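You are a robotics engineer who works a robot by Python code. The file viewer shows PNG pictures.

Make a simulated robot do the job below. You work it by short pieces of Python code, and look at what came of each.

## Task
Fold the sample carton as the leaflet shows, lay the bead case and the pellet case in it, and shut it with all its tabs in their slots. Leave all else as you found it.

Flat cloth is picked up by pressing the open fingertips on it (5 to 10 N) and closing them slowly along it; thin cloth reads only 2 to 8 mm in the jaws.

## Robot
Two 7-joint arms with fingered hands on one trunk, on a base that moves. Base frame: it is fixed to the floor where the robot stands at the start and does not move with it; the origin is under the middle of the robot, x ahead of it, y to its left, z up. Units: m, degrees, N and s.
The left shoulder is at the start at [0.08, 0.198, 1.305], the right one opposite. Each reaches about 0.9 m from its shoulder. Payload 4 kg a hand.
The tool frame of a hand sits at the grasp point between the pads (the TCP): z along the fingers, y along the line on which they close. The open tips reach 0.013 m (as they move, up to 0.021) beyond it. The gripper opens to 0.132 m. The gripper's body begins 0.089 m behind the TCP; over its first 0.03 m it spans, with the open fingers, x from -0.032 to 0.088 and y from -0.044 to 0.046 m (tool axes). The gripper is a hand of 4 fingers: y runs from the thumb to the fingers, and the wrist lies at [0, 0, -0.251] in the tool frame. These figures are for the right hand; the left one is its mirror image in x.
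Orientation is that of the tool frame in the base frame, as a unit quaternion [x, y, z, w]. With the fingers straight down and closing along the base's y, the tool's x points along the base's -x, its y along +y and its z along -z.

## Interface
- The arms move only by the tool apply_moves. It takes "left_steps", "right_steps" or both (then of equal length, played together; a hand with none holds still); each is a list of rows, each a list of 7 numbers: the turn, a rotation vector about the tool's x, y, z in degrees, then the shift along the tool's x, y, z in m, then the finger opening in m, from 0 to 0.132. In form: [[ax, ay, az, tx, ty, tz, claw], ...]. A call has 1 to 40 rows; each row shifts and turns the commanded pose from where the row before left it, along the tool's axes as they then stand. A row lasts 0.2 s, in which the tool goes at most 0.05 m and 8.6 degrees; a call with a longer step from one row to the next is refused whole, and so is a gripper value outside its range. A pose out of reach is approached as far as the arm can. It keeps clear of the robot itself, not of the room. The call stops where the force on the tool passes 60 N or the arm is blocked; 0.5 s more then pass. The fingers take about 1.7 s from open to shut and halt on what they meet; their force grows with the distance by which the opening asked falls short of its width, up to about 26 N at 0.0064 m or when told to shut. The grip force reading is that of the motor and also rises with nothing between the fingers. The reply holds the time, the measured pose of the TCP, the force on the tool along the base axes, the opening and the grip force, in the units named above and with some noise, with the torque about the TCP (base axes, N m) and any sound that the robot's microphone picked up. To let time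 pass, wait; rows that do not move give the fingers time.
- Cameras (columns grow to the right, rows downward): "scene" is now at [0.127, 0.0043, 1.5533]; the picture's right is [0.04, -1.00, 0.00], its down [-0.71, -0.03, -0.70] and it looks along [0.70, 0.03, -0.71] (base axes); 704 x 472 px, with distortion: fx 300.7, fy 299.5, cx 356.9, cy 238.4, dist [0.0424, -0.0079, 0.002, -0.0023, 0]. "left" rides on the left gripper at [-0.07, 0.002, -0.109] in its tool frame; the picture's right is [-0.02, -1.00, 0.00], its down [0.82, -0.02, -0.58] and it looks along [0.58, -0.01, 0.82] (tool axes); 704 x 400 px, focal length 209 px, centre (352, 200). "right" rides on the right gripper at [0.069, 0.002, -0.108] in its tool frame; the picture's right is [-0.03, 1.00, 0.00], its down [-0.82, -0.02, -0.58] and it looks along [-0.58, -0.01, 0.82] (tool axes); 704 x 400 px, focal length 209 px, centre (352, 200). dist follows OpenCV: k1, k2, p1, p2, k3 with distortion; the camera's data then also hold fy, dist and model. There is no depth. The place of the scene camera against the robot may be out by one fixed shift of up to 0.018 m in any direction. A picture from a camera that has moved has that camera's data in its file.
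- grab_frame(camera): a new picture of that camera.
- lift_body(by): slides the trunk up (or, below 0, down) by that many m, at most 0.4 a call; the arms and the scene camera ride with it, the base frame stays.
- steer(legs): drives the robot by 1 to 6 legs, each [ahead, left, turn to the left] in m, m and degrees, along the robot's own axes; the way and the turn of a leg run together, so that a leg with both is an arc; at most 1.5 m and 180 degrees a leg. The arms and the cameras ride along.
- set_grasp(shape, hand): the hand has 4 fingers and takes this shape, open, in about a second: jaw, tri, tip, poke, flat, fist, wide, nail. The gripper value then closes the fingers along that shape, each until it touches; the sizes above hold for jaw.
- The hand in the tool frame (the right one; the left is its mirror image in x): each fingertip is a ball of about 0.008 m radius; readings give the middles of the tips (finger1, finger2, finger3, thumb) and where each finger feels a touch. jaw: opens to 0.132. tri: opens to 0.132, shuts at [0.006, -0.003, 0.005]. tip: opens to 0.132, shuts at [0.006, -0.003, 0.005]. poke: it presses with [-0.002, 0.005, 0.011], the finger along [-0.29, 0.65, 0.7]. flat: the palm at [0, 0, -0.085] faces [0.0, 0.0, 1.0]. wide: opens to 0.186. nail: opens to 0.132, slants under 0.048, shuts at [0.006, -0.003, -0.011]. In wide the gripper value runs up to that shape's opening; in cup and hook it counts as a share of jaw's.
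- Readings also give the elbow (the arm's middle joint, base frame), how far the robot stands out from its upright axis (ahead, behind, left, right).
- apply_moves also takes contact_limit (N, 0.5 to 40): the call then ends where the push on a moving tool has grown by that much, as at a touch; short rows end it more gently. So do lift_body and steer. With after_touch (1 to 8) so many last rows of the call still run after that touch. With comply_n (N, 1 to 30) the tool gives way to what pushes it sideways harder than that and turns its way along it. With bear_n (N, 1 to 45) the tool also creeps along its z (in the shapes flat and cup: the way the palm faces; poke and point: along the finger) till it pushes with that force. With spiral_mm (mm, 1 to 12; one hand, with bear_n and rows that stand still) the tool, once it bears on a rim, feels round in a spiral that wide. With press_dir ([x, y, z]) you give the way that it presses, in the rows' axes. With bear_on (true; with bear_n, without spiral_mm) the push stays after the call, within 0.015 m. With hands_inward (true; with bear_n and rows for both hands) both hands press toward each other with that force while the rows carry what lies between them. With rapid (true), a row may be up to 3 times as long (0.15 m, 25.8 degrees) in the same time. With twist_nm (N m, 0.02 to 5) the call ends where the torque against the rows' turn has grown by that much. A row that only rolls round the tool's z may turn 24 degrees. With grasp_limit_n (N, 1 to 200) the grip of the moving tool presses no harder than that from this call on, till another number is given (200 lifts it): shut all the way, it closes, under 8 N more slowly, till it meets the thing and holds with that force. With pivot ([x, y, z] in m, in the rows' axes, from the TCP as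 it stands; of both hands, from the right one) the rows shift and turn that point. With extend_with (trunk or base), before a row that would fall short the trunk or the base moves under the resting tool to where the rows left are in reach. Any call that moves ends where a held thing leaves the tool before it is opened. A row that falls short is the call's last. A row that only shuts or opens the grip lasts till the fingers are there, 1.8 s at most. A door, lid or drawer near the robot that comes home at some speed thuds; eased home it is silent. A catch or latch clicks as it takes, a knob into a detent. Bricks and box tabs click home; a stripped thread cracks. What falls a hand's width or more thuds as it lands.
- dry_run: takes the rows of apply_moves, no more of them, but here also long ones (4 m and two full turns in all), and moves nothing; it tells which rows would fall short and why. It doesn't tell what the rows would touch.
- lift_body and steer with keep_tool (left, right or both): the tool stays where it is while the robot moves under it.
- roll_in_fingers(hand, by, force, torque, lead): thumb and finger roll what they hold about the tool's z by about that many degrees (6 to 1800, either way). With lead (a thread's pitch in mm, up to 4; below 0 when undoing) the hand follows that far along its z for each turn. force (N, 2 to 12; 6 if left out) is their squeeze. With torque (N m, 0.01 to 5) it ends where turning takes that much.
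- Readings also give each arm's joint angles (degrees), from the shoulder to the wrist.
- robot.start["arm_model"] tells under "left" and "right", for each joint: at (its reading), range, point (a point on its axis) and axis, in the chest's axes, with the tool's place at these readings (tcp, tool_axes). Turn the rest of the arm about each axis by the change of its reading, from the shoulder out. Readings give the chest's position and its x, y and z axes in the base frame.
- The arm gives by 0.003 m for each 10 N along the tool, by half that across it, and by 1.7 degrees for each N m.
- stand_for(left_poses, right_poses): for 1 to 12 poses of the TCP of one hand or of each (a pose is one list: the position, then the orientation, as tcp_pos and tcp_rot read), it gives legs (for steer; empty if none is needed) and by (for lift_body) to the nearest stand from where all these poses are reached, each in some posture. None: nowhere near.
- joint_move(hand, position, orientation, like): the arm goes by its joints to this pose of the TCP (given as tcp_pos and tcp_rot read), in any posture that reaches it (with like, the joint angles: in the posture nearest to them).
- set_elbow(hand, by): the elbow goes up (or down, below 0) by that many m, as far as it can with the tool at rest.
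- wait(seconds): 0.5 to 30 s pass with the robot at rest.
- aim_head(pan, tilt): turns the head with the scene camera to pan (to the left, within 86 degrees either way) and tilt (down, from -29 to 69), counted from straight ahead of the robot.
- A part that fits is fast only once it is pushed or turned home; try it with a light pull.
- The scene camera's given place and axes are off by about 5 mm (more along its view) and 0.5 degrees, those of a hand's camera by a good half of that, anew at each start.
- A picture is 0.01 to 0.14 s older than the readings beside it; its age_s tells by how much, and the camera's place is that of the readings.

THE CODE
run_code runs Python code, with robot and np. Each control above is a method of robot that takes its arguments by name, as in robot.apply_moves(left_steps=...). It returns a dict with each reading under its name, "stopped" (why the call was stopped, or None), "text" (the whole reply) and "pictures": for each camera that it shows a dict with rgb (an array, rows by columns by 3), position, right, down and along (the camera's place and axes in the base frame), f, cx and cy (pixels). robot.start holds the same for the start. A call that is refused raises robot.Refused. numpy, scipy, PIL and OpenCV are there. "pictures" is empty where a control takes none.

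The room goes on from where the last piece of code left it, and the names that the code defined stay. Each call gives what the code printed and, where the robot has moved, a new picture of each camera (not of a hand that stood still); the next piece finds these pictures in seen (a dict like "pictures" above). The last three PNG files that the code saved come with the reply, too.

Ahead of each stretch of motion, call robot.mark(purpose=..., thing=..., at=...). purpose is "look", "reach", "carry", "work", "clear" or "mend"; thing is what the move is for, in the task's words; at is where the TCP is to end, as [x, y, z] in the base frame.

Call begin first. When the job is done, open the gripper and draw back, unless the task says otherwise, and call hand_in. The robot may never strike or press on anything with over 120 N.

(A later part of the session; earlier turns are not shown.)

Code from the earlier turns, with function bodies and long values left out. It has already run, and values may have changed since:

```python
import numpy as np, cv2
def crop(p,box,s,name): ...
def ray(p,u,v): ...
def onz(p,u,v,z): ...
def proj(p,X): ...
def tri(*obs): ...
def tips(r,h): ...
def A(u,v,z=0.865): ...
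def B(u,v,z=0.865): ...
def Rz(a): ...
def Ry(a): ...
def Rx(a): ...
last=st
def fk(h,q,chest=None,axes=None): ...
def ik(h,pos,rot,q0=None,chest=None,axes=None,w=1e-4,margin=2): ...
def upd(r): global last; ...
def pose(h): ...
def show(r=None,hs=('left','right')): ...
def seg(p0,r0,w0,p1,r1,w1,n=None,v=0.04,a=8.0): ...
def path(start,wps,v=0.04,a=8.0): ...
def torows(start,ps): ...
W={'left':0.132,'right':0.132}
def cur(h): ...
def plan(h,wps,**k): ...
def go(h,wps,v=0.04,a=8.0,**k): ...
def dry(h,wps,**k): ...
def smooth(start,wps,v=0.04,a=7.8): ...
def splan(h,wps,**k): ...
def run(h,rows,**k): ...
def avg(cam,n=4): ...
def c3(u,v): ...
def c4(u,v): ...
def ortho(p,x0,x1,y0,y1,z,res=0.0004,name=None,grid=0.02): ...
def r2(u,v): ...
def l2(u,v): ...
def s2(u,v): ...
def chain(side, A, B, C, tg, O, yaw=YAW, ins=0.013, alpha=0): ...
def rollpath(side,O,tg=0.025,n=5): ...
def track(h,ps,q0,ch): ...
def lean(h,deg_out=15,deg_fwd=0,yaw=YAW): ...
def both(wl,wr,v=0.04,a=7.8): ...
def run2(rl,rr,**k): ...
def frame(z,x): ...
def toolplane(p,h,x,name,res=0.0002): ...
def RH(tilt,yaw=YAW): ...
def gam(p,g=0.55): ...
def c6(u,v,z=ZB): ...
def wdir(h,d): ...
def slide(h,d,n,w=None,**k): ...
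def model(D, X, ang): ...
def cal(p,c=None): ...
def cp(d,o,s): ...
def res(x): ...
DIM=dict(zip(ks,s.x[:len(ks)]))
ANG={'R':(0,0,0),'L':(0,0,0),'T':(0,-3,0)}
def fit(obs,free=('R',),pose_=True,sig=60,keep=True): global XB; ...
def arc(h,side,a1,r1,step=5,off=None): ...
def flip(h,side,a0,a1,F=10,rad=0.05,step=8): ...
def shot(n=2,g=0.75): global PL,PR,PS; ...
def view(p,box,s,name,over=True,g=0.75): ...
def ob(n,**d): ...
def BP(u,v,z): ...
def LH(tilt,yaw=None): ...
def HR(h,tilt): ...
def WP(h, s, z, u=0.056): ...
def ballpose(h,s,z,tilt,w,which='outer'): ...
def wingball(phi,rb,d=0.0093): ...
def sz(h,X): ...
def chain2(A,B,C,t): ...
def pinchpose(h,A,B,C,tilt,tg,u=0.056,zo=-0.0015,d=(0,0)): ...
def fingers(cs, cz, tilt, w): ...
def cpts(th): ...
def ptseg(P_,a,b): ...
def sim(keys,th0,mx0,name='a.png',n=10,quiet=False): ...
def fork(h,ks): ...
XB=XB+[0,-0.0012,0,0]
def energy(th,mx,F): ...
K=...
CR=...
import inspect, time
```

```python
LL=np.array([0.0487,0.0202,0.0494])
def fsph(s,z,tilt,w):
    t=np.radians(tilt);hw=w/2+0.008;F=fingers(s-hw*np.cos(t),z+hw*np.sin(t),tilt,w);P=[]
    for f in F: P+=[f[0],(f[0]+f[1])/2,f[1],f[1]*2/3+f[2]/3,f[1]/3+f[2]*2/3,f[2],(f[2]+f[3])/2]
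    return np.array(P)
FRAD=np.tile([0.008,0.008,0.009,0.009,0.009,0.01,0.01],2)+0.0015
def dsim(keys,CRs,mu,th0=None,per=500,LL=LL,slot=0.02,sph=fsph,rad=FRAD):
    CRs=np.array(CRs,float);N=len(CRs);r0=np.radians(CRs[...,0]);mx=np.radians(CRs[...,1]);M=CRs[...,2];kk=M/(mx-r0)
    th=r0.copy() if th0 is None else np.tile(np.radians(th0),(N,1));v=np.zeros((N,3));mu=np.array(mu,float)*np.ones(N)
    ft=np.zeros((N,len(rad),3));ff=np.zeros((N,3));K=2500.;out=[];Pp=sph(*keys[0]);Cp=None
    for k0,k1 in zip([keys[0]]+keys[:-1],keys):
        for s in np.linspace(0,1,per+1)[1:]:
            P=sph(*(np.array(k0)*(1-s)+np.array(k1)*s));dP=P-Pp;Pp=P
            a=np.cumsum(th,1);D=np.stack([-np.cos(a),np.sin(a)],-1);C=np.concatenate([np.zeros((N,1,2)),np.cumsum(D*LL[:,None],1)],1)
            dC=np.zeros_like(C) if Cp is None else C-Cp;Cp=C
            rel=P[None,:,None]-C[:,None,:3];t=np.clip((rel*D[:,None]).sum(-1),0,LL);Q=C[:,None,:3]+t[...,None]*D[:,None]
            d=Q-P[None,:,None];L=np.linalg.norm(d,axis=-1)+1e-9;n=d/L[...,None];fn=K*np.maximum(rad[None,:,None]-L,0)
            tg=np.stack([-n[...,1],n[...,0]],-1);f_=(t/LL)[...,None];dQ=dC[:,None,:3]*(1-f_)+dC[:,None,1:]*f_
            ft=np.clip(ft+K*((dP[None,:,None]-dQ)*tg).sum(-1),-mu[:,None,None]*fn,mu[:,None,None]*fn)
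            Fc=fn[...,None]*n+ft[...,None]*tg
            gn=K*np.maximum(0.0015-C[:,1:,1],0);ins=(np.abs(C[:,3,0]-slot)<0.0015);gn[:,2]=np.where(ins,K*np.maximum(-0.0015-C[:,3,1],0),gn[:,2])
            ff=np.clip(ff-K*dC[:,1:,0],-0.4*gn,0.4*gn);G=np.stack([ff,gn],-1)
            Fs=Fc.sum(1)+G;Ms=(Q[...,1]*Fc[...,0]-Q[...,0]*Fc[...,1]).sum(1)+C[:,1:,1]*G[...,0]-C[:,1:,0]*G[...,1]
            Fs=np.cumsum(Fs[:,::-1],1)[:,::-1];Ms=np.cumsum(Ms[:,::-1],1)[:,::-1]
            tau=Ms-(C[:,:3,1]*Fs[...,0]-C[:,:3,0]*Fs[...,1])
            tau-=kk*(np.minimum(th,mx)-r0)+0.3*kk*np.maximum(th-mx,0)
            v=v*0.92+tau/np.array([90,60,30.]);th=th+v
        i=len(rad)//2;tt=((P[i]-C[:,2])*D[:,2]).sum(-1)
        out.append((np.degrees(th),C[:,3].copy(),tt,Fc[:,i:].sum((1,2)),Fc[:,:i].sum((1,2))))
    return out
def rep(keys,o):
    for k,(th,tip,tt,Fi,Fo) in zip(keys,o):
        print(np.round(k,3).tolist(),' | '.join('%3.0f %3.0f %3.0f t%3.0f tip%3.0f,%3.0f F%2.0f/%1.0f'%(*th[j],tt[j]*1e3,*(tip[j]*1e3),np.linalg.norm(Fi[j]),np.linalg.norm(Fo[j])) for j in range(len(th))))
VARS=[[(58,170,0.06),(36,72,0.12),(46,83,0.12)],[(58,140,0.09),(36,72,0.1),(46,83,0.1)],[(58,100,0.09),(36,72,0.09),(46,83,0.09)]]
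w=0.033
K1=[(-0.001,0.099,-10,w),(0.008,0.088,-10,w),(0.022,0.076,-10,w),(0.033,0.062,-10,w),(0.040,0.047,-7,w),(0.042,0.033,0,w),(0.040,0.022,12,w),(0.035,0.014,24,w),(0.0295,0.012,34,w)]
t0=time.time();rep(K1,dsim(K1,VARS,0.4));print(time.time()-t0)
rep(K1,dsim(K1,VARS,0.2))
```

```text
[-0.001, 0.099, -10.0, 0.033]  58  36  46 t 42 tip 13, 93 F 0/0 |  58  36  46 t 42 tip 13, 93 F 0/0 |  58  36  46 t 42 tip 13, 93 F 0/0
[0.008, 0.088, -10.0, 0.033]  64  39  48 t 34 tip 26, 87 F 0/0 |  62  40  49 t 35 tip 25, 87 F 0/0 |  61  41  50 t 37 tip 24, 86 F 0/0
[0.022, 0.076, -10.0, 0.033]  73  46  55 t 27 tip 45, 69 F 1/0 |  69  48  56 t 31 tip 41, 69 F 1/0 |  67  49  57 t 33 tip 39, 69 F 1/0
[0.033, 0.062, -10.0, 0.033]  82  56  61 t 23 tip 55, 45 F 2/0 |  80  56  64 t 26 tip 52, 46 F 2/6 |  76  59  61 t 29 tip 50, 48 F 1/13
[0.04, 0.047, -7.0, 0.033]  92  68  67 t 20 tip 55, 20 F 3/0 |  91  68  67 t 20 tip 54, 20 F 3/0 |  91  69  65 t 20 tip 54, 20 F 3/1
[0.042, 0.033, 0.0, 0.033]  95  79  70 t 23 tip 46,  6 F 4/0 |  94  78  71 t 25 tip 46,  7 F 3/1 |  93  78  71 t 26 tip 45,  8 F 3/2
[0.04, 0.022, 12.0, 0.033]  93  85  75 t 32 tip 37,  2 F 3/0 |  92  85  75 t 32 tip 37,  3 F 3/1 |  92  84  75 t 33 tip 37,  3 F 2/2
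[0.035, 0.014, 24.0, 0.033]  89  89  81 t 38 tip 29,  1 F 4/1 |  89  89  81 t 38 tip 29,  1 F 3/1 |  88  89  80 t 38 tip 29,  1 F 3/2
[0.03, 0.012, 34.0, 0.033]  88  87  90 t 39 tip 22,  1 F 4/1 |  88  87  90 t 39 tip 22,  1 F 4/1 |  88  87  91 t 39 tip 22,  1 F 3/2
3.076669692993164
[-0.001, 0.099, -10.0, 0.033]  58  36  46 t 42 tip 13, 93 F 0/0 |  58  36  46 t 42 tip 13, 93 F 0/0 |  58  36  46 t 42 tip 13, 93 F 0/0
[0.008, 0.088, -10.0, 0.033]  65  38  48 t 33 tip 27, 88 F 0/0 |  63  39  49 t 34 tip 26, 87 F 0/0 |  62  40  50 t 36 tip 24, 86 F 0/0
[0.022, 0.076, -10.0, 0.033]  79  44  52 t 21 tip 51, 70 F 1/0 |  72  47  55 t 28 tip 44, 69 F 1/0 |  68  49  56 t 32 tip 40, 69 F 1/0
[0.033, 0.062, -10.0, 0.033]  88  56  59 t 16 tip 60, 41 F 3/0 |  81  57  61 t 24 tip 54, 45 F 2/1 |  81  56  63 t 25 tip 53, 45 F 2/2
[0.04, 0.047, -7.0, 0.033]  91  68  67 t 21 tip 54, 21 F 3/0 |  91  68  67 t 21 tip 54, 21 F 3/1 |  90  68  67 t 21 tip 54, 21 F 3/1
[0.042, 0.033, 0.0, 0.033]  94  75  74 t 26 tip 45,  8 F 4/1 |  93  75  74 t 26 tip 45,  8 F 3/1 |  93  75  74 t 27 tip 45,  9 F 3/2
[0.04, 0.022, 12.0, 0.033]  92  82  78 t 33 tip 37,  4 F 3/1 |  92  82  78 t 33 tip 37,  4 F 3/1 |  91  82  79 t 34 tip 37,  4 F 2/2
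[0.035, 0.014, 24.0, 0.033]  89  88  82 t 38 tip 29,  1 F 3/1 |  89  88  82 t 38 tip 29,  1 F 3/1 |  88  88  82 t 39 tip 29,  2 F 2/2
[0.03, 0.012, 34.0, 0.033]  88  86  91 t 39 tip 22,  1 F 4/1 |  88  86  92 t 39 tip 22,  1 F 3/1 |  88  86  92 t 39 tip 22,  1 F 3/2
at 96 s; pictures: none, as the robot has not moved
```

```python
w=0.036
K2=[(-0.001,0.099,-10,w),(0.009,0.088,-12,w),(0.024,0.076,-14,w),(0.036,0.061,-14,w),(0.042,0.046,-9,w),(0.044,0.032,0,w),(0.042,0.021,13,w),(0.036,0.014,26,w),(0.028,0.012,37,w)]
rep(K2,dsim(K2,VARS,0.4));print();rep(K2,dsim(K2,VARS,0.2));print();rep(K2,dsim(K2,VARS,0.8))
wp=fork('left',[(0.0145,0.108,-8,w)]+K2)
rows=splan('left',wp,v=0.012,a=5);print(len(rows))
print(robot.dry_run(left_steps=rows)['text'])
for p in wp: print(p[0].round(3),(p[0]+p[1].apply([0,0,-0.251])).round(3))
```

```text
[-0.001, 0.099, -10.0, 0.036]  58  36  46 t 42 tip 13, 93 F 0/0 |  58  36  46 t 42 tip 13, 93 F 0/0 |  58  36  46 t 42 tip 13, 93 F 0/0
[0.009, 0.088, -12.0, 0.036]  64  39  49 t 34 tip 27, 87 F 0/0 |  63  40  50 t 36 tip 26, 86 F 0/0 |  61  41  50 t 37 tip 24, 85 F 0/0
[0.024, 0.076, -14.0, 0.036]  74  46  54 t 28 tip 46, 69 F 1/0 |  70  48  56 t 32 tip 42, 69 F 1/0 |  68  49  56 t 34 tip 41, 69 F 1/0
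[0.036, 0.061, -14.0, 0.036]  84  56  61 t 24 tip 57, 44 F 2/0 |  84  54  64 t 25 tip 56, 44 F 2/1 |  84  54  64 t 25 tip 56, 44 F 2/2
[0.042, 0.046, -9.0, 0.036]  93  67  66 t 21 tip 56, 19 F 3/0 |  92  68  66 t 22 tip 55, 20 F 3/0 |  90  68  66 t 24 tip 54, 22 F 2/1
[0.044, 0.032, 0.0, 0.036]  99  78  69 t 22 tip 47,  4 F 4/0 |  93  75  72 t 29 tip 47, 10 F 3/0 |  92  75  72 t 30 tip 47, 11 F 2/2
[0.042, 0.021, 13.0, 0.036]  96  83  75 t 31 tip 39,  1 F 3/0 |  91  82  76 t 36 tip 39,  5 F 2/0 |  90  82  76 t 36 tip 39,  6 F 2/2
[0.036, 0.014, 26.0, 0.036]  89  89  79 t 38 tip 30,  1 F 3/0 |  88  90  79 t 39 tip 30,  2 F 2/0 |  87  89  79 t 39 tip 30,  2 F 2/1
[0.028, 0.012, 37.0, 0.036]  85  91  88 t 39 tip 21,  1 F 3/0 |  84  92  88 t 39 tip 21,  1 F 3/1 |  84  92  88 t 39 tip 21,  1 F 2/2

[-0.001, 0.099, -10.0, 0.036]  58  36  46 t 42 tip 13, 93 F 0/0 |  58  36  46 t 42 tip 13, 93 F 0/0 |  58  36  46 t 42 tip 13, 93 F 0/0
[0.009, 0.088, -12.0, 0.036]  65  38  48 t 33 tip 28, 87 F 0/0 |  64  39  49 t 35 tip 26, 87 F 0/0 |  62  40  50 t 36 tip 25, 86 F 0/0
[0.024, 0.076, -14.0, 0.036]  80  43  52 t 22 tip 52, 69 F 1/0 |  73  47  55 t 29 tip 45, 69 F 1/0 |  70  49  56 t 33 tip 42, 69 F 1/0
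[0.036, 0.061, -14.0, 0.036]  90  55  58 t 17 tip 62, 40 F 2/0 |  84  55  62 t 24 tip 56, 44 F 2/1 |  84  55  62 t 24 tip 56, 44 F 2/1
[0.042, 0.046, -9.0, 0.036]  94  67  66 t 20 tip 56, 19 F 3/0 |  90  67  67 t 24 tip 54, 23 F 2/0 |  89  67  68 t 25 tip 54, 23 F 2/1
[0.044, 0.032, 0.0, 0.036]  93  73  75 t 30 tip 47, 11 F 3/0 |  92  73  75 t 30 tip 46, 11 F 3/1 |  91  73  75 t 31 tip 46, 12 F 2/2
[0.042, 0.021, 13.0, 0.036]  91  79  78 t 37 tip 39,  6 F 3/0 |  91  79  78 t 37 tip 39,  6 F 2/1 |  90  79  79 t 37 tip 38,  7 F 2/2
[0.036, 0.014, 26.0, 0.036]  88  87  82 t 40 tip 30,  3 F 3/0 |  88  87  82 t 40 tip 30,  3 F 2/1 |  87  87  82 t 40 tip 30,  3 F 2/2
[0.028, 0.012, 37.0, 0.036]  84  90  89 t 40 tip 21,  1 F 3/1 |  84  90  89 t 39 tip 21,  1 F 3/1 |  84  90  89 t 39 tip 21,  1 F 2/1

[-0.001, 0.099, -10.0, 0.036]  58  36  46 t 42 tip 13, 93 F 0/0 |  58  36  46 t 42 tip 13, 93 F 0/0 |  58  36  46 t 42 tip 13, 93 F 0/0
[0.009, 0.088, -12.0, 0.036]  59  41  52 t 39 tip 23, 85 F 1/0 |  59  42  52 t 39 tip 22, 84 F 1/0 |  59  42  52 t 39 tip 22, 84 F 0/0
[0.024, 0.076, -14.0, 0.036]  67  49  58 t 35 tip 39, 69 F 1/0 |  67  49  58 t 36 tip 39, 68 F 1/0 |  66  50  58 t 36 tip 38, 68 F 1/0
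[0.036, 0.061, -14.0, 0.036]  85  55  61 t 23 tip 57, 43 F 2/0 |  87  54  61 t 21 tip 59, 42 F 3/0 |  92  53  57 t 16 tip 64, 42 F 5/0
[0.042, 0.046, -9.0, 0.036]  94  67  66 t 19 tip 56, 18 F 3/0 |  96  70  64 t 17 tip 57, 16 F 3/0 |  96  72  61 t 16 tip 57, 16 F 3/0
[0.044, 0.032, 0.0, 0.036] 101  82  64 t 19 tip 49,  1 F 6/0 | 101  85  60 t 19 tip 50,  1 F 5/0 |  92  79  68 t 28 tip 47,  9 F 2/1
[0.042, 0.021, 13.0, 0.036]  96  94  56 t 28 tip 45, -1 F11/0 |  95  87  69 t 31 tip 40,  1 F 4/0 |  91  86  71 t 35 tip 39,  4 F 2/1
[0.036, 0.014, 26.0, 0.036]  89  92  75 t 37 tip 31,  1 F 6/0 |  88  92  75 t 38 tip 31,  1 F 4/0 |  87  93  75 t 38 tip 31,  1 F 4/1
[0.028, 0.012, 37.0, 0.036]  84  95  82 t 38 tip 23, -0 F 8/1 |  84  95  83 t 38 tip 22, -0 F 7/2 |  84  94  83 t 38 tip 22, -0 F 6/2
20
every row is in reach
left fingertips at the last pose, as now bent (base frame): [[0.578, 0.246, 0.903], [0.543, 0.247, 0.903], [0.541, 0.217, 0.88], [0.577, 0.213, 0.878]]
[0.56  0.251 0.971] [0.562 0.286 1.219]
[0.561 0.267 0.961] [0.563 0.31  1.208]
[0.56  0.257 0.949] [0.562 0.309 1.195]
[0.56  0.242 0.936] [0.562 0.303 1.18 ]
[0.559 0.23  0.921] [0.562 0.291 1.165]
[0.559 0.224 0.908] [0.561 0.263 1.156]
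[0.559 0.221 0.899] [0.559 0.221 1.15 ]
[0.559 0.222 0.893] [0.557 0.165 1.138]
[0.559 0.225 0.891] [0.555 0.115 1.117]
[0.559 0.229 0.893] [0.553 0.078 1.094]
at 96 s; pictures: scene
```

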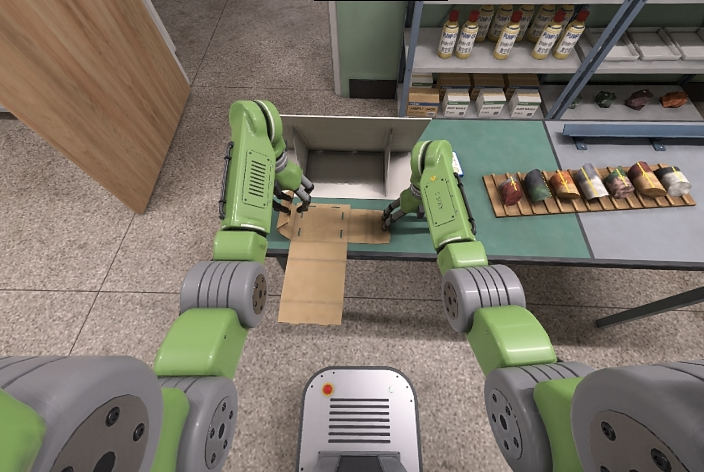

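```python
print(last['text'])
print([sz('left',p).round(4) for p in tips(last,'left')])
print(W)
```

```text
t: 95.6
left_tcp_pos: [0.5564, 0.2195, 0.9674]
left_tcp_rot: [0.02, 0.999, -0.039, 0.0]
left_ft_force: [0.6, 0.1, 0.3]
left_mean force: [-0.08, 0.06, -0.11]
left_wrist_torque: [-0.01, 0.02, -0.01]
left_grip_width: 0.0336
left_grasp_force: 0.0
left_shape: jaw
left_fingertips: [[-0.0182, 0.0185, 0.0034], [0.0176, 0.0197, 0.0033], [0.0175, -0.0189, 0.0028], [-0.0181, -0.022, 0.0031]]
left_joint angles: [-0.4, 1.1, 57.4, 45.9, 136.7, 131.5, -138.7]
left_elbow: [0.2504, 0.2404, 1.1789]
right_tcp_pos: [0.5598, -0.0958, 0.8728]
right_tcp_rot: [1.0, 0.0, 0.001, -0.008]
right_ft_force: [-0.3, -0.8, 14.2]
right_mean force: [-0.86, -0.87, 13.35]
right_still pressing with: 14
right_wrist_torque: [0.53, 0.06, 0.03]
right_grip_width: 0.1309
right_grasp_force: 0.1
right_shape: jaw
right_fingertips: [[0.0184, 0.0738, 0.0045], [-0.0181, 0.0741, 0.0052], [-0.0186, -0.0735, 0.0052], [0.0179, -0.0734, 0.0055]]
right_touch: [[0.018, 0.0744, 0.0113], [-0.0184, 0.0743, 0.0121], [-0.0194, -0.0763, 0.0111], [0.0172, -0.0737, 0.0109]]
right_joint angles: [-6.3, 6.1, 43.6, 41.4, 145.0, 110.7, -119.6]
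right_elbow: [0.253, -0.1332, 1.1533]
left joints allow a turn about the tool's z of: [40.0, -330.0]
trunk travel left (down, up): [-0.812, 0.028]
robot x, y, heading: [0.004, 0.0471, -0.0]
stands out: [0.648, 0.275, 0.275, 0.275]
chest position: [0.0076, 0.046, 1.4015]
chest axes: [[1.0, 0.0005, -0.0011], [-0.0005, 1.0, -0.0002], [0.0011, 0.0002, 1.0]]
head pan, tilt: [0.0, 62.0]
stops so far: 1
[array([0.0019, 0.1011, 0.0717]), array([0.0006, 0.101 , 0.0359]), array([0.0391, 0.1046, 0.0359]), array([0.0422, 0.1046, 0.0715])]
{'left': 0.04, 'right': 0.132}
at 96 s; pictures: none, as the robot has not moved
```

```python
wp=fork('left',[(0.0145,0.108,-8,0.046),(-0.001,0.100,-10,0.036)])
robot.mark(purpose='reach',thing='sample carton',at=[float(x) for x in wp[-1][0]])
rows=splan('left',wp,v=0.02,a=5);rows+=[[0,0,0,0,0,0,0.036]];print(np.round(rows,3))
run('left',rows);show();print(last['left_fingertips']);print([sz('left',p).round(4) for p in tips(last,'left')])
```

```text
[[ 1.479  0.035 -0.022 -0.002  0.017 -0.003  0.043]
 [ 1.701  0.041 -0.025 -0.001  0.017 -0.002  0.045]
 [ 2.351  0.008 -0.005 -0.     0.015  0.006  0.036]
 [ 0.     0.     0.     0.     0.     0.     0.036]]
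t 97.7 stopped None base [0.004, 0.0471, -0.0] chest [0.0073, 0.0458, 1.4024]
left pos [0.5614, 0.2667, 0.9623] x [-1.    0.04  0.01] z [-0.01 -0.18 -0.98] F [0.2, -0.6, -0.6] w 0.0349 gf 0.1 q [8.0, 4.6, 54.9, 42.6, 142.5, 131.1, -145.7]
right pos [0.5598, -0.0957, 0.8727] x [ 1. -0.  0.] z [ 0.    0.02 -1.  ] F [-0.4, -0.8, 13.0] w 0.1305 gf 0.1 q [-6.3, 6.0, 43.6, 41.5, 145.1, 110.7, -119.6]
right_still pressing with: 14
right_touch: [[0.0174, 0.0743, 0.0122], [-0.0177, 0.0738, 0.0107], [-0.0187, -0.0732, 0.011], [0.0178, -0.0776, 0.0112]]
left joints allow a turn about the tool's z of: [30.0, -330.0]
stops so far: 1
[[-0.0178, 0.0267, 0.0049], [0.0173, 0.0258, 0.0038], [0.0183, -0.0259, 0.0042], [-0.0189, -0.0258, 0.0056]]
[array([-0.0527,  0.0911,  0.0744]), array([-0.0521,  0.0926,  0.0393]), array([-0.0011,  0.1014,  0.0383]), array([-0.0009,  0.0997,  0.0754])]
at 98 s; pictures: scene, left
```

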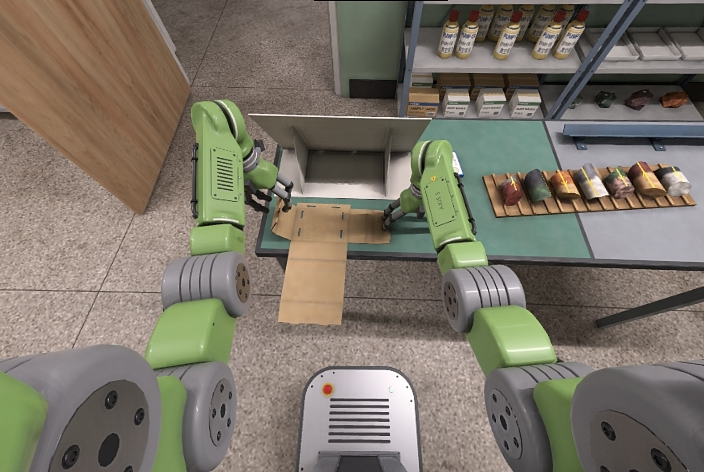

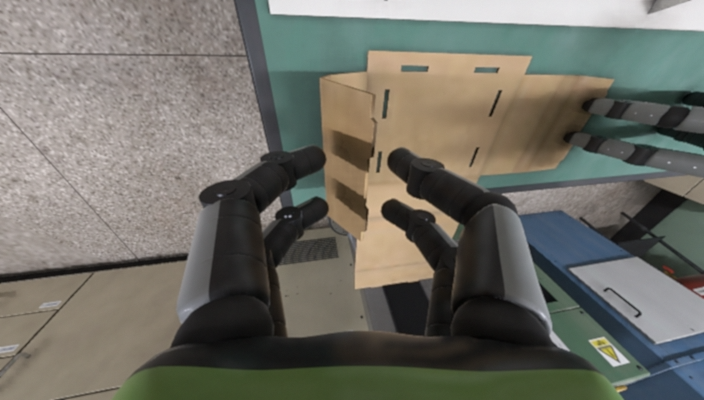

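```python
PL0=PL;shot(3)
view(PS,(240,170,400,290),8,'a.png')
view(PL,(250,30,550,300),4,'b.png')
view(PL,(250,30,550,300),4,'c.png',over=False)
```

```text
at 98 s; pictures: a.png, b.png, c.png
```

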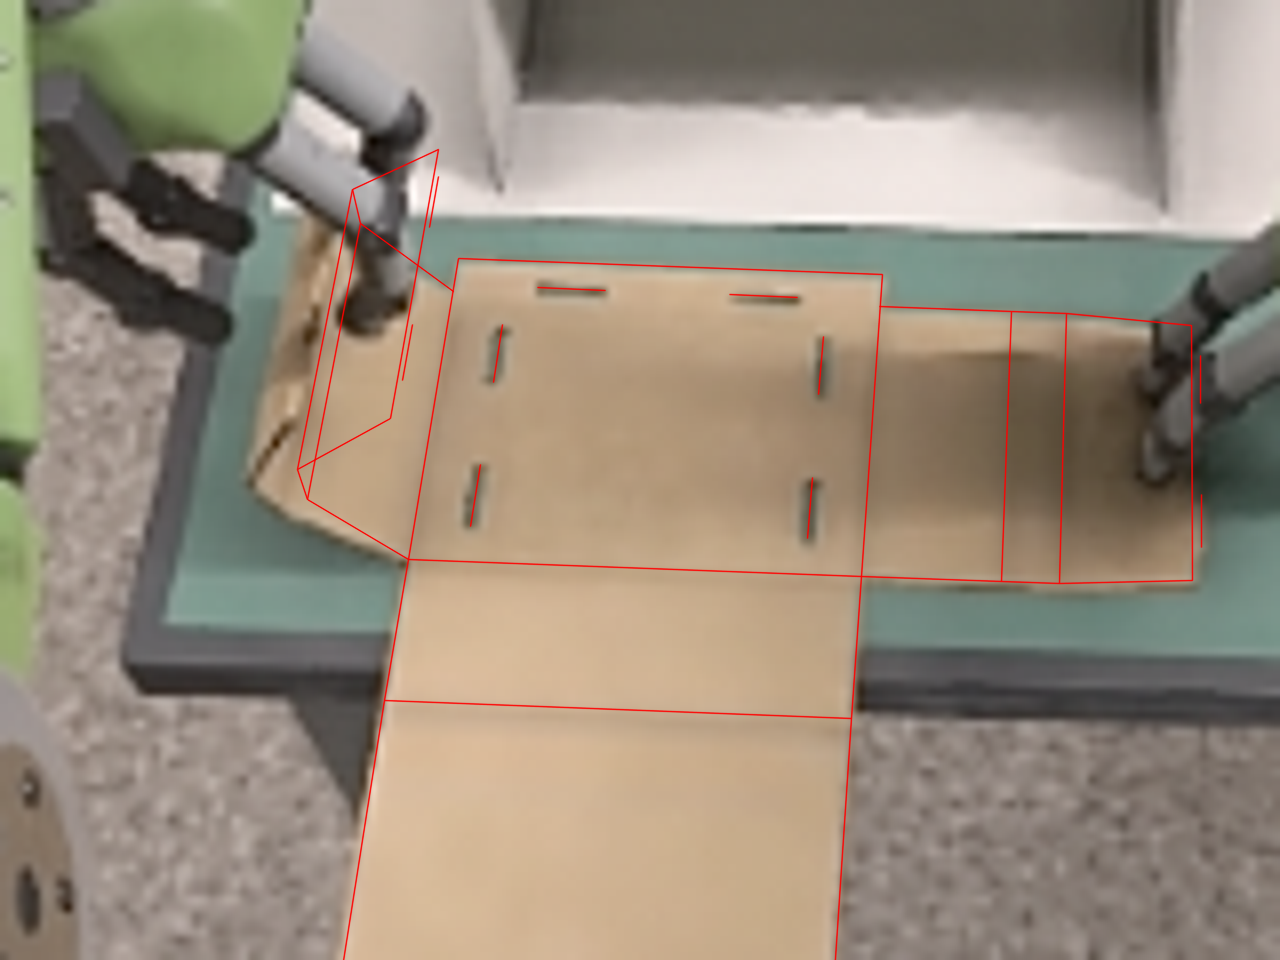

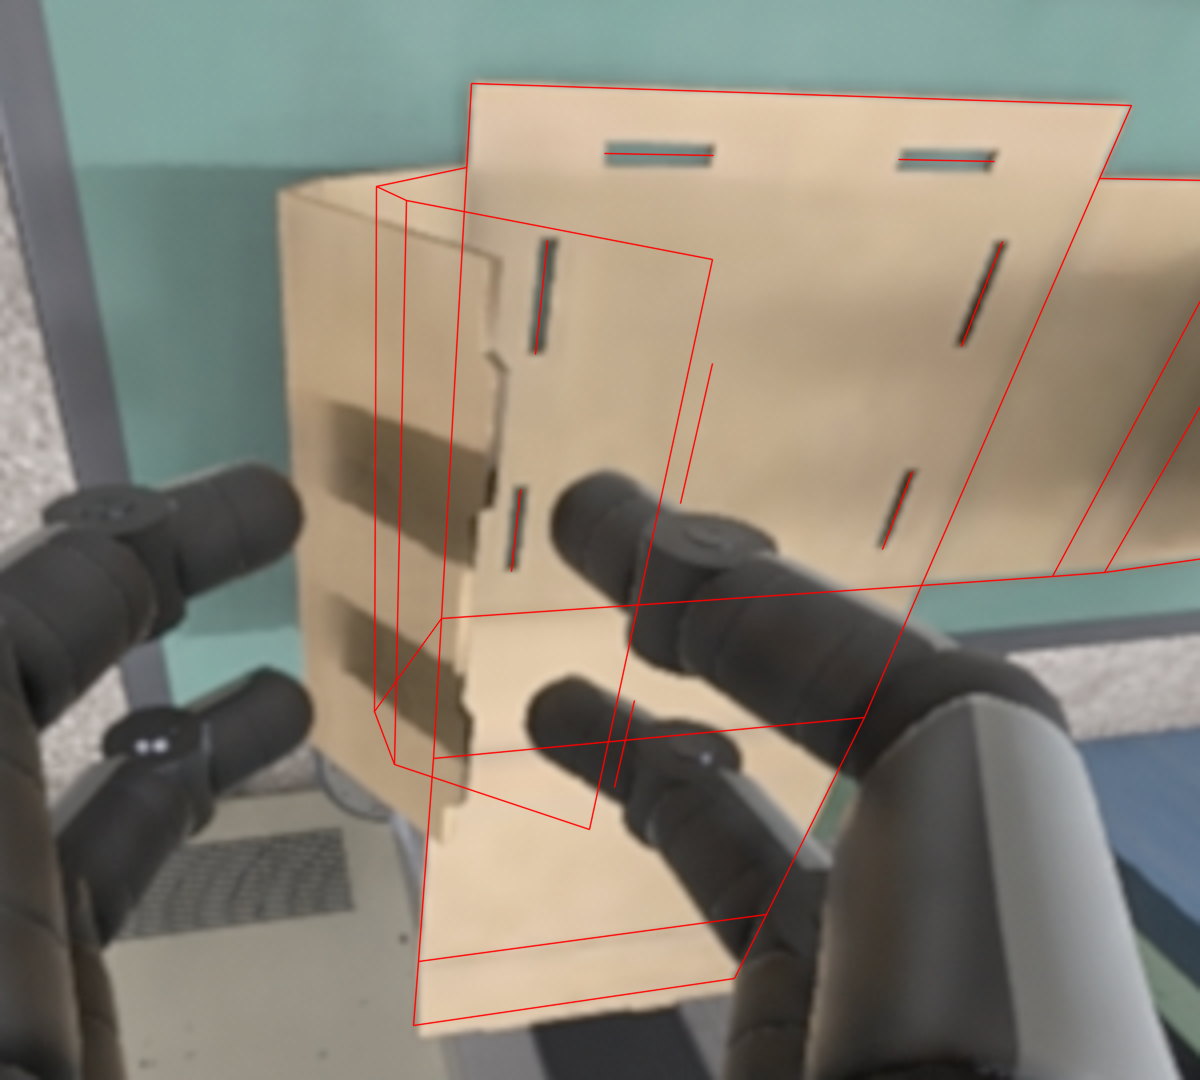

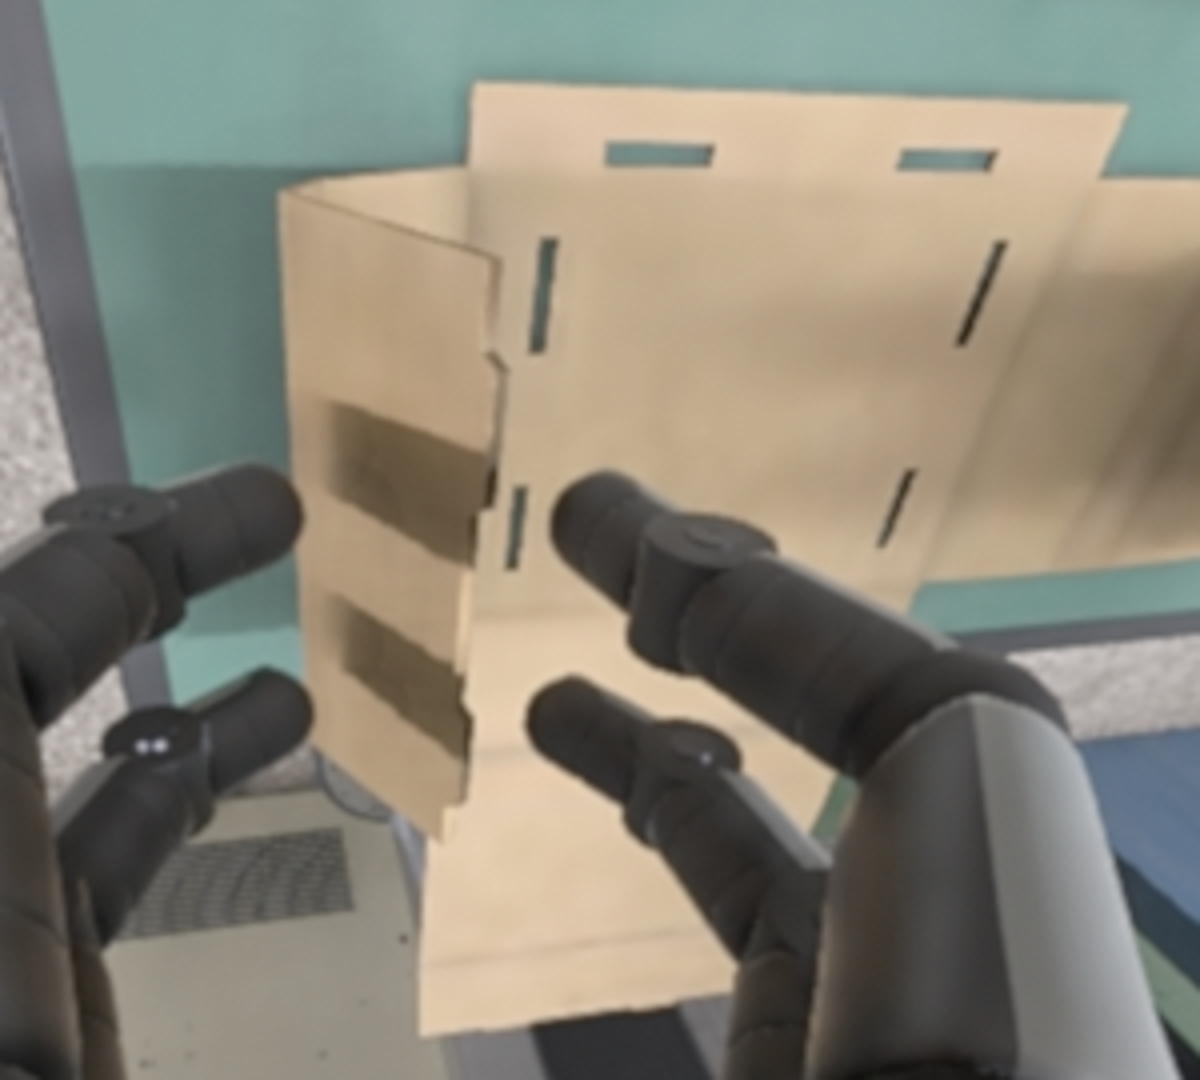

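```python
o1=ob('c',bFL=(473,83),bFR=(1130,105),LAf=(468,168),LBf=(322,180),LCf=(281,194),LDf=(499,260),LDn=(444,843),LT3=(506,369),LT2=(492,508),LT1=(470,718),LT0=(464,803),LS3=(548,239),LS2=(537,352),LS1=(519,487),LS0=(512,570),RS3=(1002,241),RS2=(961,346))
o2=ob('a',LAn=(408,559),LCn=(250,484),LDn=(292,424),bNR=(862,577),bFR=(882,274))
fit([o1,o2],free=('L',))
m=model(DIM,XB,ANG);print({k:sz('left',m[k]).round(4) for k in ['LBf','LCf','LT3']})
view(PS,(240,170,400,290),8,'a.png')
view(PL,(250,30,550,300),4,'b.png')
```

```text
pose [ 0.4972  0.0834 -2.4162  0.8622] {'L': array([44.4, 21.5, 57.4])} rms 0.48
{'LBf': array([-0.0348,  0.0348,  0.1126]), 'LCf': array([-0.043 ,  0.0532,  0.1126]), 'LT3': array([-0.0159,  0.0945,  0.0965])}
at 98 s; pictures: a.png, b.png
```

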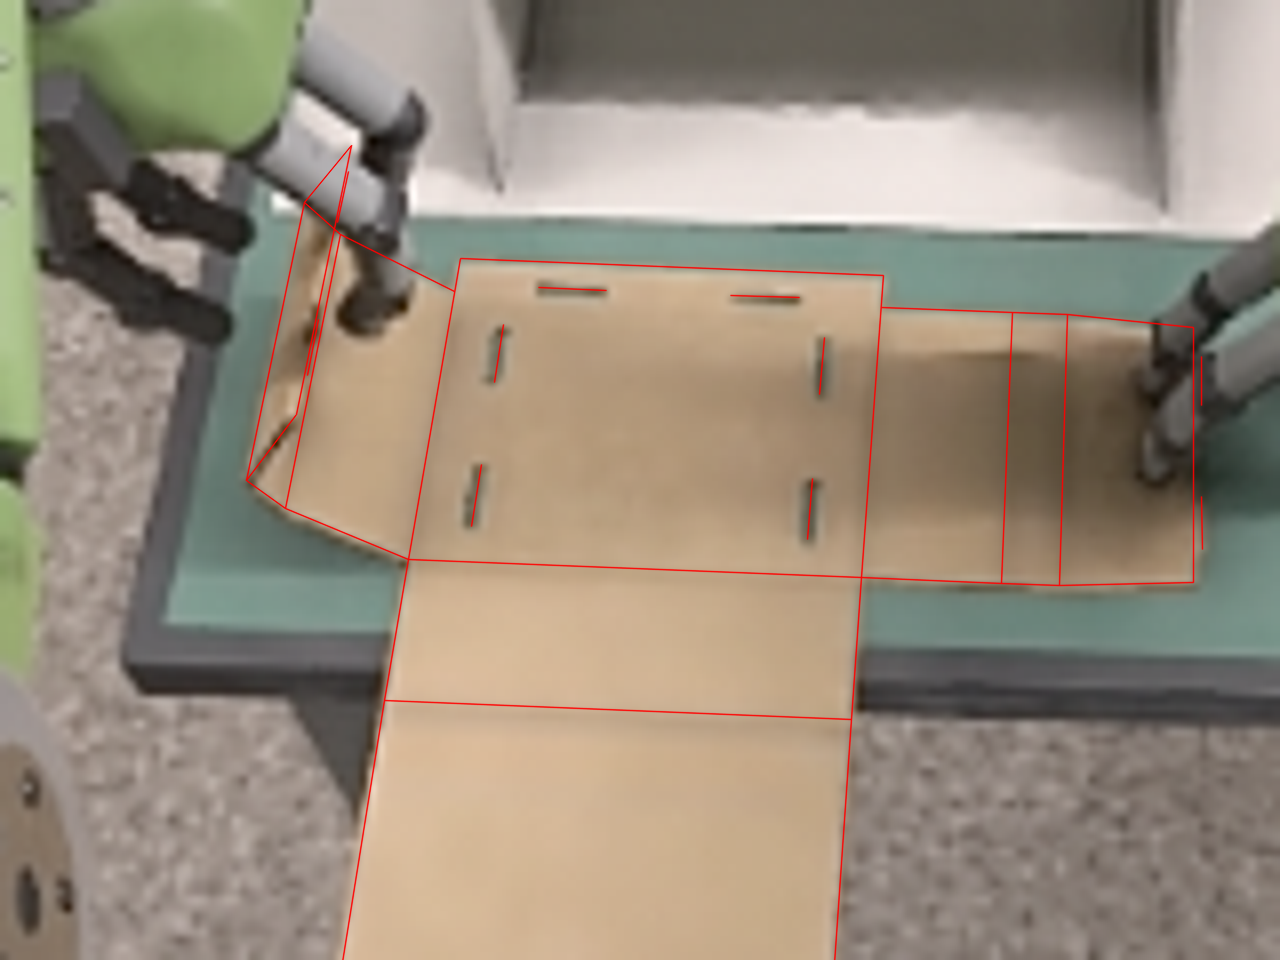

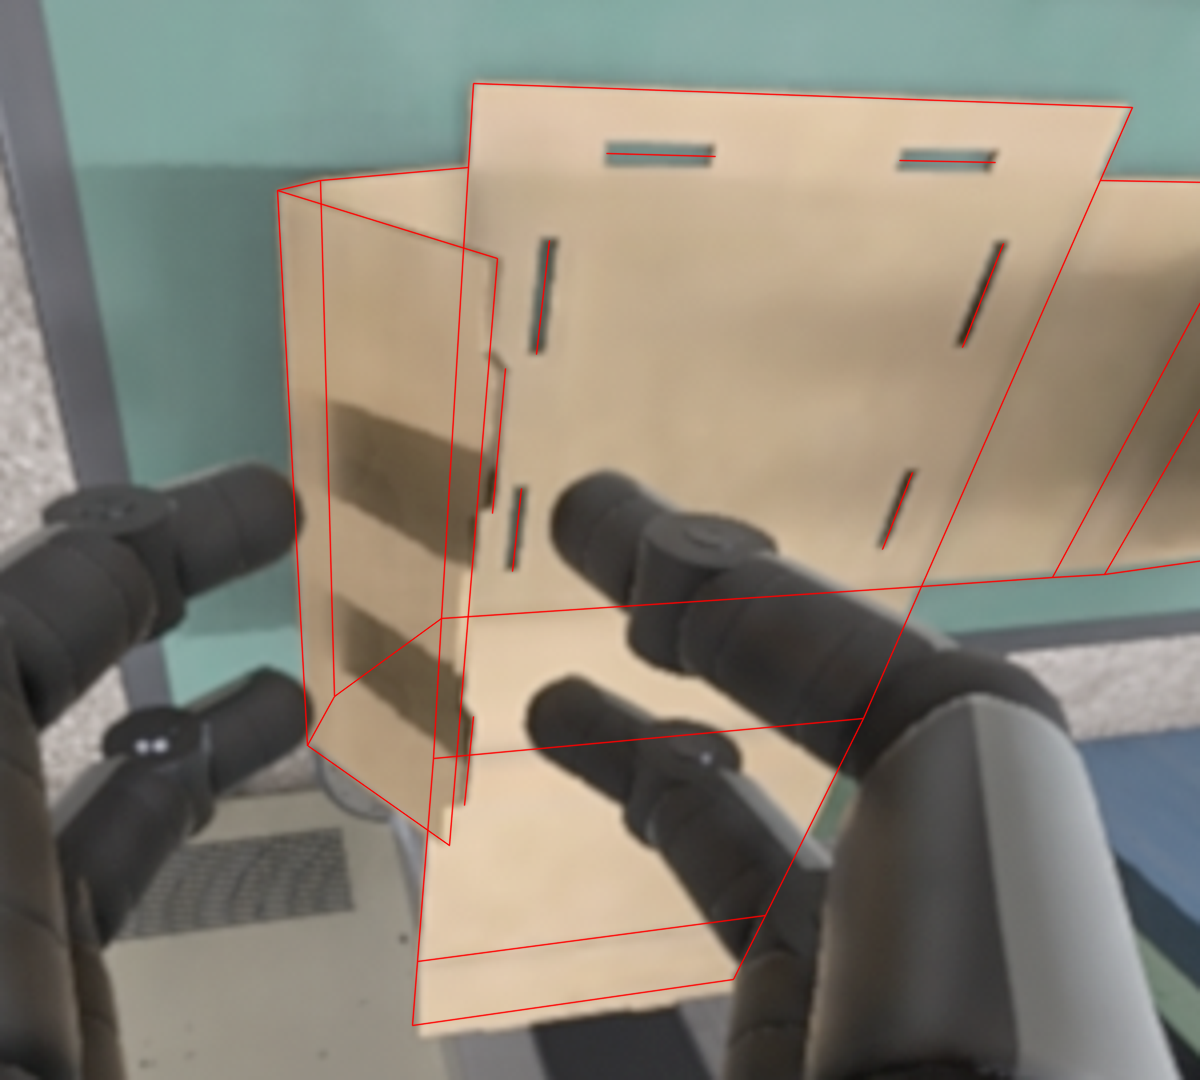

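```python
VARS=[[(44,170,0.07),(21,55,0.11),(57,105,0.11)],[(44,120,0.09),(21,55,0.1),(57,105,0.1)],[(44,90,0.09),(21,60,0.09),(57,105,0.09)]]
w=0.036
K3=[(-0.030,0.098,-10,w),(-0.012,0.091,-11,w),(0.006,0.083,-12,w),(0.023,0.073,-14,w),(0.036,0.060,-14,w),(0.042,0.046,-9,w),(0.044,0.032,0,w),(0.042,0.021,13,w),(0.036,0.014,26,w),(0.028,0.012,37,w)]
rep(K3,dsim(K3,VARS,0.4));print();rep(K3,dsim(K3,VARS,0.2));print();rep(K3,dsim(K3,VARS,0.7))
```

```text
[-0.03, 0.098, -10.0, 0.036]  44  21  57 t 46 tip-17, 94 F 0/0 |  44  21  57 t 46 tip-17, 94 F 0/0 |  44  21  57 t 46 tip-17, 94 F 0/0
[-0.012, 0.091, -11.0, 0.036]  52  24  62 t 39 tip  2, 91 F 0/0 |  50  26  63 t 41 tip  0, 89 F 0/0 |  48  27  64 t 43 tip -1, 88 F 0/0
[0.006, 0.083, -12.0, 0.036]  61  30  69 t 34 tip 24, 80 F 1/0 |  58  32  71 t 38 tip 20, 78 F 1/0 |  56  34  70 t 39 tip 19, 78 F 1/0
[0.023, 0.073, -14.0, 0.036]  73  35  75 t 30 tip 42, 63 F 1/0 |  69  37  75 t 34 tip 38, 64 F 1/0 |  65  40  74 t 38 tip 35, 64 F 1/0
[0.036, 0.06, -14.0, 0.036]  86  42  81 t 27 tip 52, 42 F 2/0 |  84  37  85 t 30 tip 49, 44 F 2/2 |  84  39  84 t 30 tip 50, 43 F 2/2
[0.042, 0.046, -9.0, 0.036]  95  51  87 t 24 tip 51, 20 F 3/0 |  90  49  88 t 30 tip 49, 26 F 2/1 |  89  52  85 t 30 tip 49, 26 F 2/2
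[0.044, 0.032, 0.0, 0.036]  93  53  96 t 37 tip 43, 17 F 3/0 |  92  53  96 t 37 tip 42, 17 F 2/1 |  91  56  93 t 37 tip 43, 17 F 2/2
[0.042, 0.021, 13.0, 0.036]  91  56 102 t 44 tip 36, 13 F 2/0 |  91  56 102 t 45 tip 36, 14 F 2/1 |  90  59  99 t 45 tip 36, 13 F 2/2
[0.036, 0.014, 26.0, 0.036]  88  61 106 t 49 tip 28, 11 F 2/0 |  87  61 106 t 49 tip 28, 11 F 2/1 |  87  64 104 t 48 tip 28, 11 F 2/2
[0.028, 0.012, 37.0, 0.036]  84  56 119 t 51 tip 19, 13 F 3/1 |  84  57 119 t 51 tip 19, 12 F 2/1 |  84  67 111 t 48 tip 20,  9 F 2/2

[-0.03, 0.098, -10.0, 0.036]  44  21  57 t 46 tip-17, 94 F 0/0 |  44  21  57 t 46 tip-17, 94 F 0/0 |  44  21  57 t 46 tip-17, 94 F 0/0
[-0.012, 0.091, -11.0, 0.036]  53  24  60 t 37 tip  3, 92 F 0/0 |  51  25  62 t 40 tip  1, 90 F 0/0 |  49  26  63 t 42 tip -0, 89 F 0/0
[0.006, 0.083, -12.0, 0.036]  66  28  66 t 29 tip 29, 81 F 1/0 |  60  31  69 t 35 tip 22, 79 F 1/0 |  57  33  69 t 38 tip 20, 78 F 1/0
[0.023, 0.073, -14.0, 0.036]  78  35  73 t 25 tip 47, 62 F 1/0 |  72  37  74 t 32 tip 40, 63 F 1/0 |  63  41  75 t 41 tip 32, 64 F 1/1
[0.036, 0.06, -14.0, 0.036]  90  42  79 t 21 tip 56, 38 F 2/0 |  84  39  84 t 30 tip 50, 43 F 2/1 |  84  41  82 t 29 tip 50, 43 F 2/2
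[0.042, 0.046, -9.0, 0.036]  90  47  90 t 31 tip 49, 26 F 3/0 |  90  47  90 t 31 tip 48, 27 F 2/1 |  89  50  87 t 31 tip 49, 27 F 2/2
[0.044, 0.032, 0.0, 0.036]  92  51  98 t 38 tip 42, 18 F 3/1 |  92  51  98 t 38 tip 42, 18 F 2/2 |  91  54  95 t 38 tip 42, 18 F 2/3
[0.042, 0.021, 13.0, 0.036]  91  54 104 t 46 tip 35, 14 F 2/1 |  90  54 104 t 46 tip 35, 15 F 2/1 |  90  57 101 t 46 tip 35, 14 F 2/3
[0.036, 0.014, 26.0, 0.036]  87  47 117 t 54 tip 28, 17 F 3/2 |  87  46 117 t 55 tip 28, 17 F 3/3 |  87  58 109 t 50 tip 27, 12 F 2/2
[0.028, 0.012, 37.0, 0.036]  85  21  57 t  9 tip 49, 82 F 0/0 |  85  22  57 t 10 tip 48, 82 F 0/1 |  84  52 122 t 53 tip 20, 14 F 2/2

[-0.03, 0.098, -10.0, 0.036]  44  21  57 t 46 tip-17, 94 F 0/0 |  44  21  57 t 46 tip-17, 94 F 0/0 |  44  21  57 t 46 tip-17, 94 F 0/0
[-0.012, 0.091, -11.0, 0.036]  48  26  64 t 43 tip -1, 88 F 0/0 |  48  26  65 t 43 tip -1, 88 F 0/0 |  47  27  65 t 44 tip -2, 88 F 0/0
[0.006, 0.083, -12.0, 0.036]  57  31  72 t 39 tip 19, 78 F 1/0 |  56  32  72 t 40 tip 18, 78 F 1/0 |  55  34  71 t 40 tip 18, 78 F 1/0
[0.023, 0.073, -14.0, 0.036]  68  36  77 t 36 tip 36, 64 F 1/0 |  67  37  76 t 37 tip 36, 64 F 1/0 |  66  40  74 t 37 tip 35, 64 F 1/0
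[0.036, 0.06, -14.0, 0.036]  84  34  88 t 31 tip 48, 44 F 3/3 |  84  34  89 t 32 tip 48, 44 F 3/3 |  84  38  85 t 30 tip 49, 43 F 2/3
[0.042, 0.046, -9.0, 0.036]  91  48  88 t 29 tip 49, 25 F 3/0 |  90  50  87 t 30 tip 49, 26 F 2/0 |  90  54  83 t 29 tip 50, 25 F 2/1
[0.044, 0.032, 0.0, 0.036] 101  60  92 t 26 tip 43,  7 F 4/0 |  93  57  93 t 35 tip 43, 16 F 3/0 |  92  59  90 t 35 tip 43, 16 F 2/2
[0.042, 0.021, 13.0, 0.036] 100  65  95 t 34 tip 36,  5 F 3/0 |  91  61  97 t 43 tip 36, 12 F 2/1 |  90  63  95 t 43 tip 36, 12 F 2/2
[0.036, 0.014, 26.0, 0.036]  93  69 100 t 42 tip 28,  6 F 3/0 |  88  67 101 t 47 tip 28,  9 F 2/1 |  87  70  99 t 46 tip 28,  9 F 2/2
[0.028, 0.012, 37.0, 0.036]  85  74 104 t 45 tip 20,  7 F 3/0 |  84  73 106 t 46 tip 20,  7 F 3/1 |  84  75 104 t 45 tip 20,  7 F 2/2
at 98 s; pictures: none, as the robot has not moved
```

```python
w=0.036
wp=fork('left',[(-0.006,0.107,-10,w),(-0.018,0.108,-10,w),(-0.030,0.099,-10,w)])
robot.mark(purpose='reach',thing='sample carton',at=[float(x) for x in wp[-1][0]])
rows=splan('left',wp,v=0.012,a=5)
wp2=fork('left',[(-0.014,0.090,-11,w),(0.006,0.082,-12,w),(0.023,0.072,-13,w)])
r2=torows(wp[-1],smooth(wp[-1],wp2,v=0.01,a=5))
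d=robot.dry_run(left_steps=rows+r2)['text'];print(d[:200])
if d.startswith('every'):
    run('left',rows)
    robot.mark(purpose='work',thing='sample carton',at=[float(x) for x in wp2[-1][0]])
    run('left',splan('left',wp2,v=0.01,a=5));show();print([sz('left',p).round(4) for p in tips(last,'left')])
    shot(2);view(PS,(240,170,400,290),8,'a.png',over=False);view(PL,(250,30,550,300),4,'b.png',over=False)
```

```text
every row is in reach
left fingertips at the last pose, as now bent (base frame): [[0.579, 0.267, 0.922], [0.543, 0.268, 0.922], [0.541, 0.218, 0.934], [0.577, 0.216, 0.934]]
t 100.8 stopped None base [0.004, 0.0471, -0.0] chest [0.007, 0.0455, 1.4025]
left pos [0.5606, 0.2413, 0.9318] x [-1.    0.04  0.  ] z [-0.01 -0.22 -0.97] F [0.8, 0.0, 2.6] w 0.0354 gf 0.0 q [6.5, 4.8, 49.5, 44.5, 149.0, 125.1, -140.6]
right pos [0.5598, -0.0957, 0.8729] x [ 1. -0.  0.] z [ 0.    0.02 -1.  ] F [-0.2, -0.5, 13.2] w 0.1318 gf 0.0 q [-6.3, 6.0, 43.6, 41.5, 145.1, 110.7, -119.6]
left_touch: [-, -, [0.0195, -0.0263, 0.0143], -]
right_still pressing with: 14
right_touch: [[0.0177, 0.0741, 0.0128], [-0.0177, 0.0737, 0.012], [-0.0174, -0.0746, 0.011], [0.0182, -0.0756, 0.0104]]
left joints allow a turn about the tool's z of: [30.0, -320.0]
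stops so far: 1
[array([-0.0272,  0.0595,  0.0744]), array([-0.0265,  0.0609,  0.0393]), array([0.0249, 0.0719, 0.0386]), array([0.0242, 0.0706, 0.0756])]
at 101 s; pictures: scene, left, a.png, b.png
```

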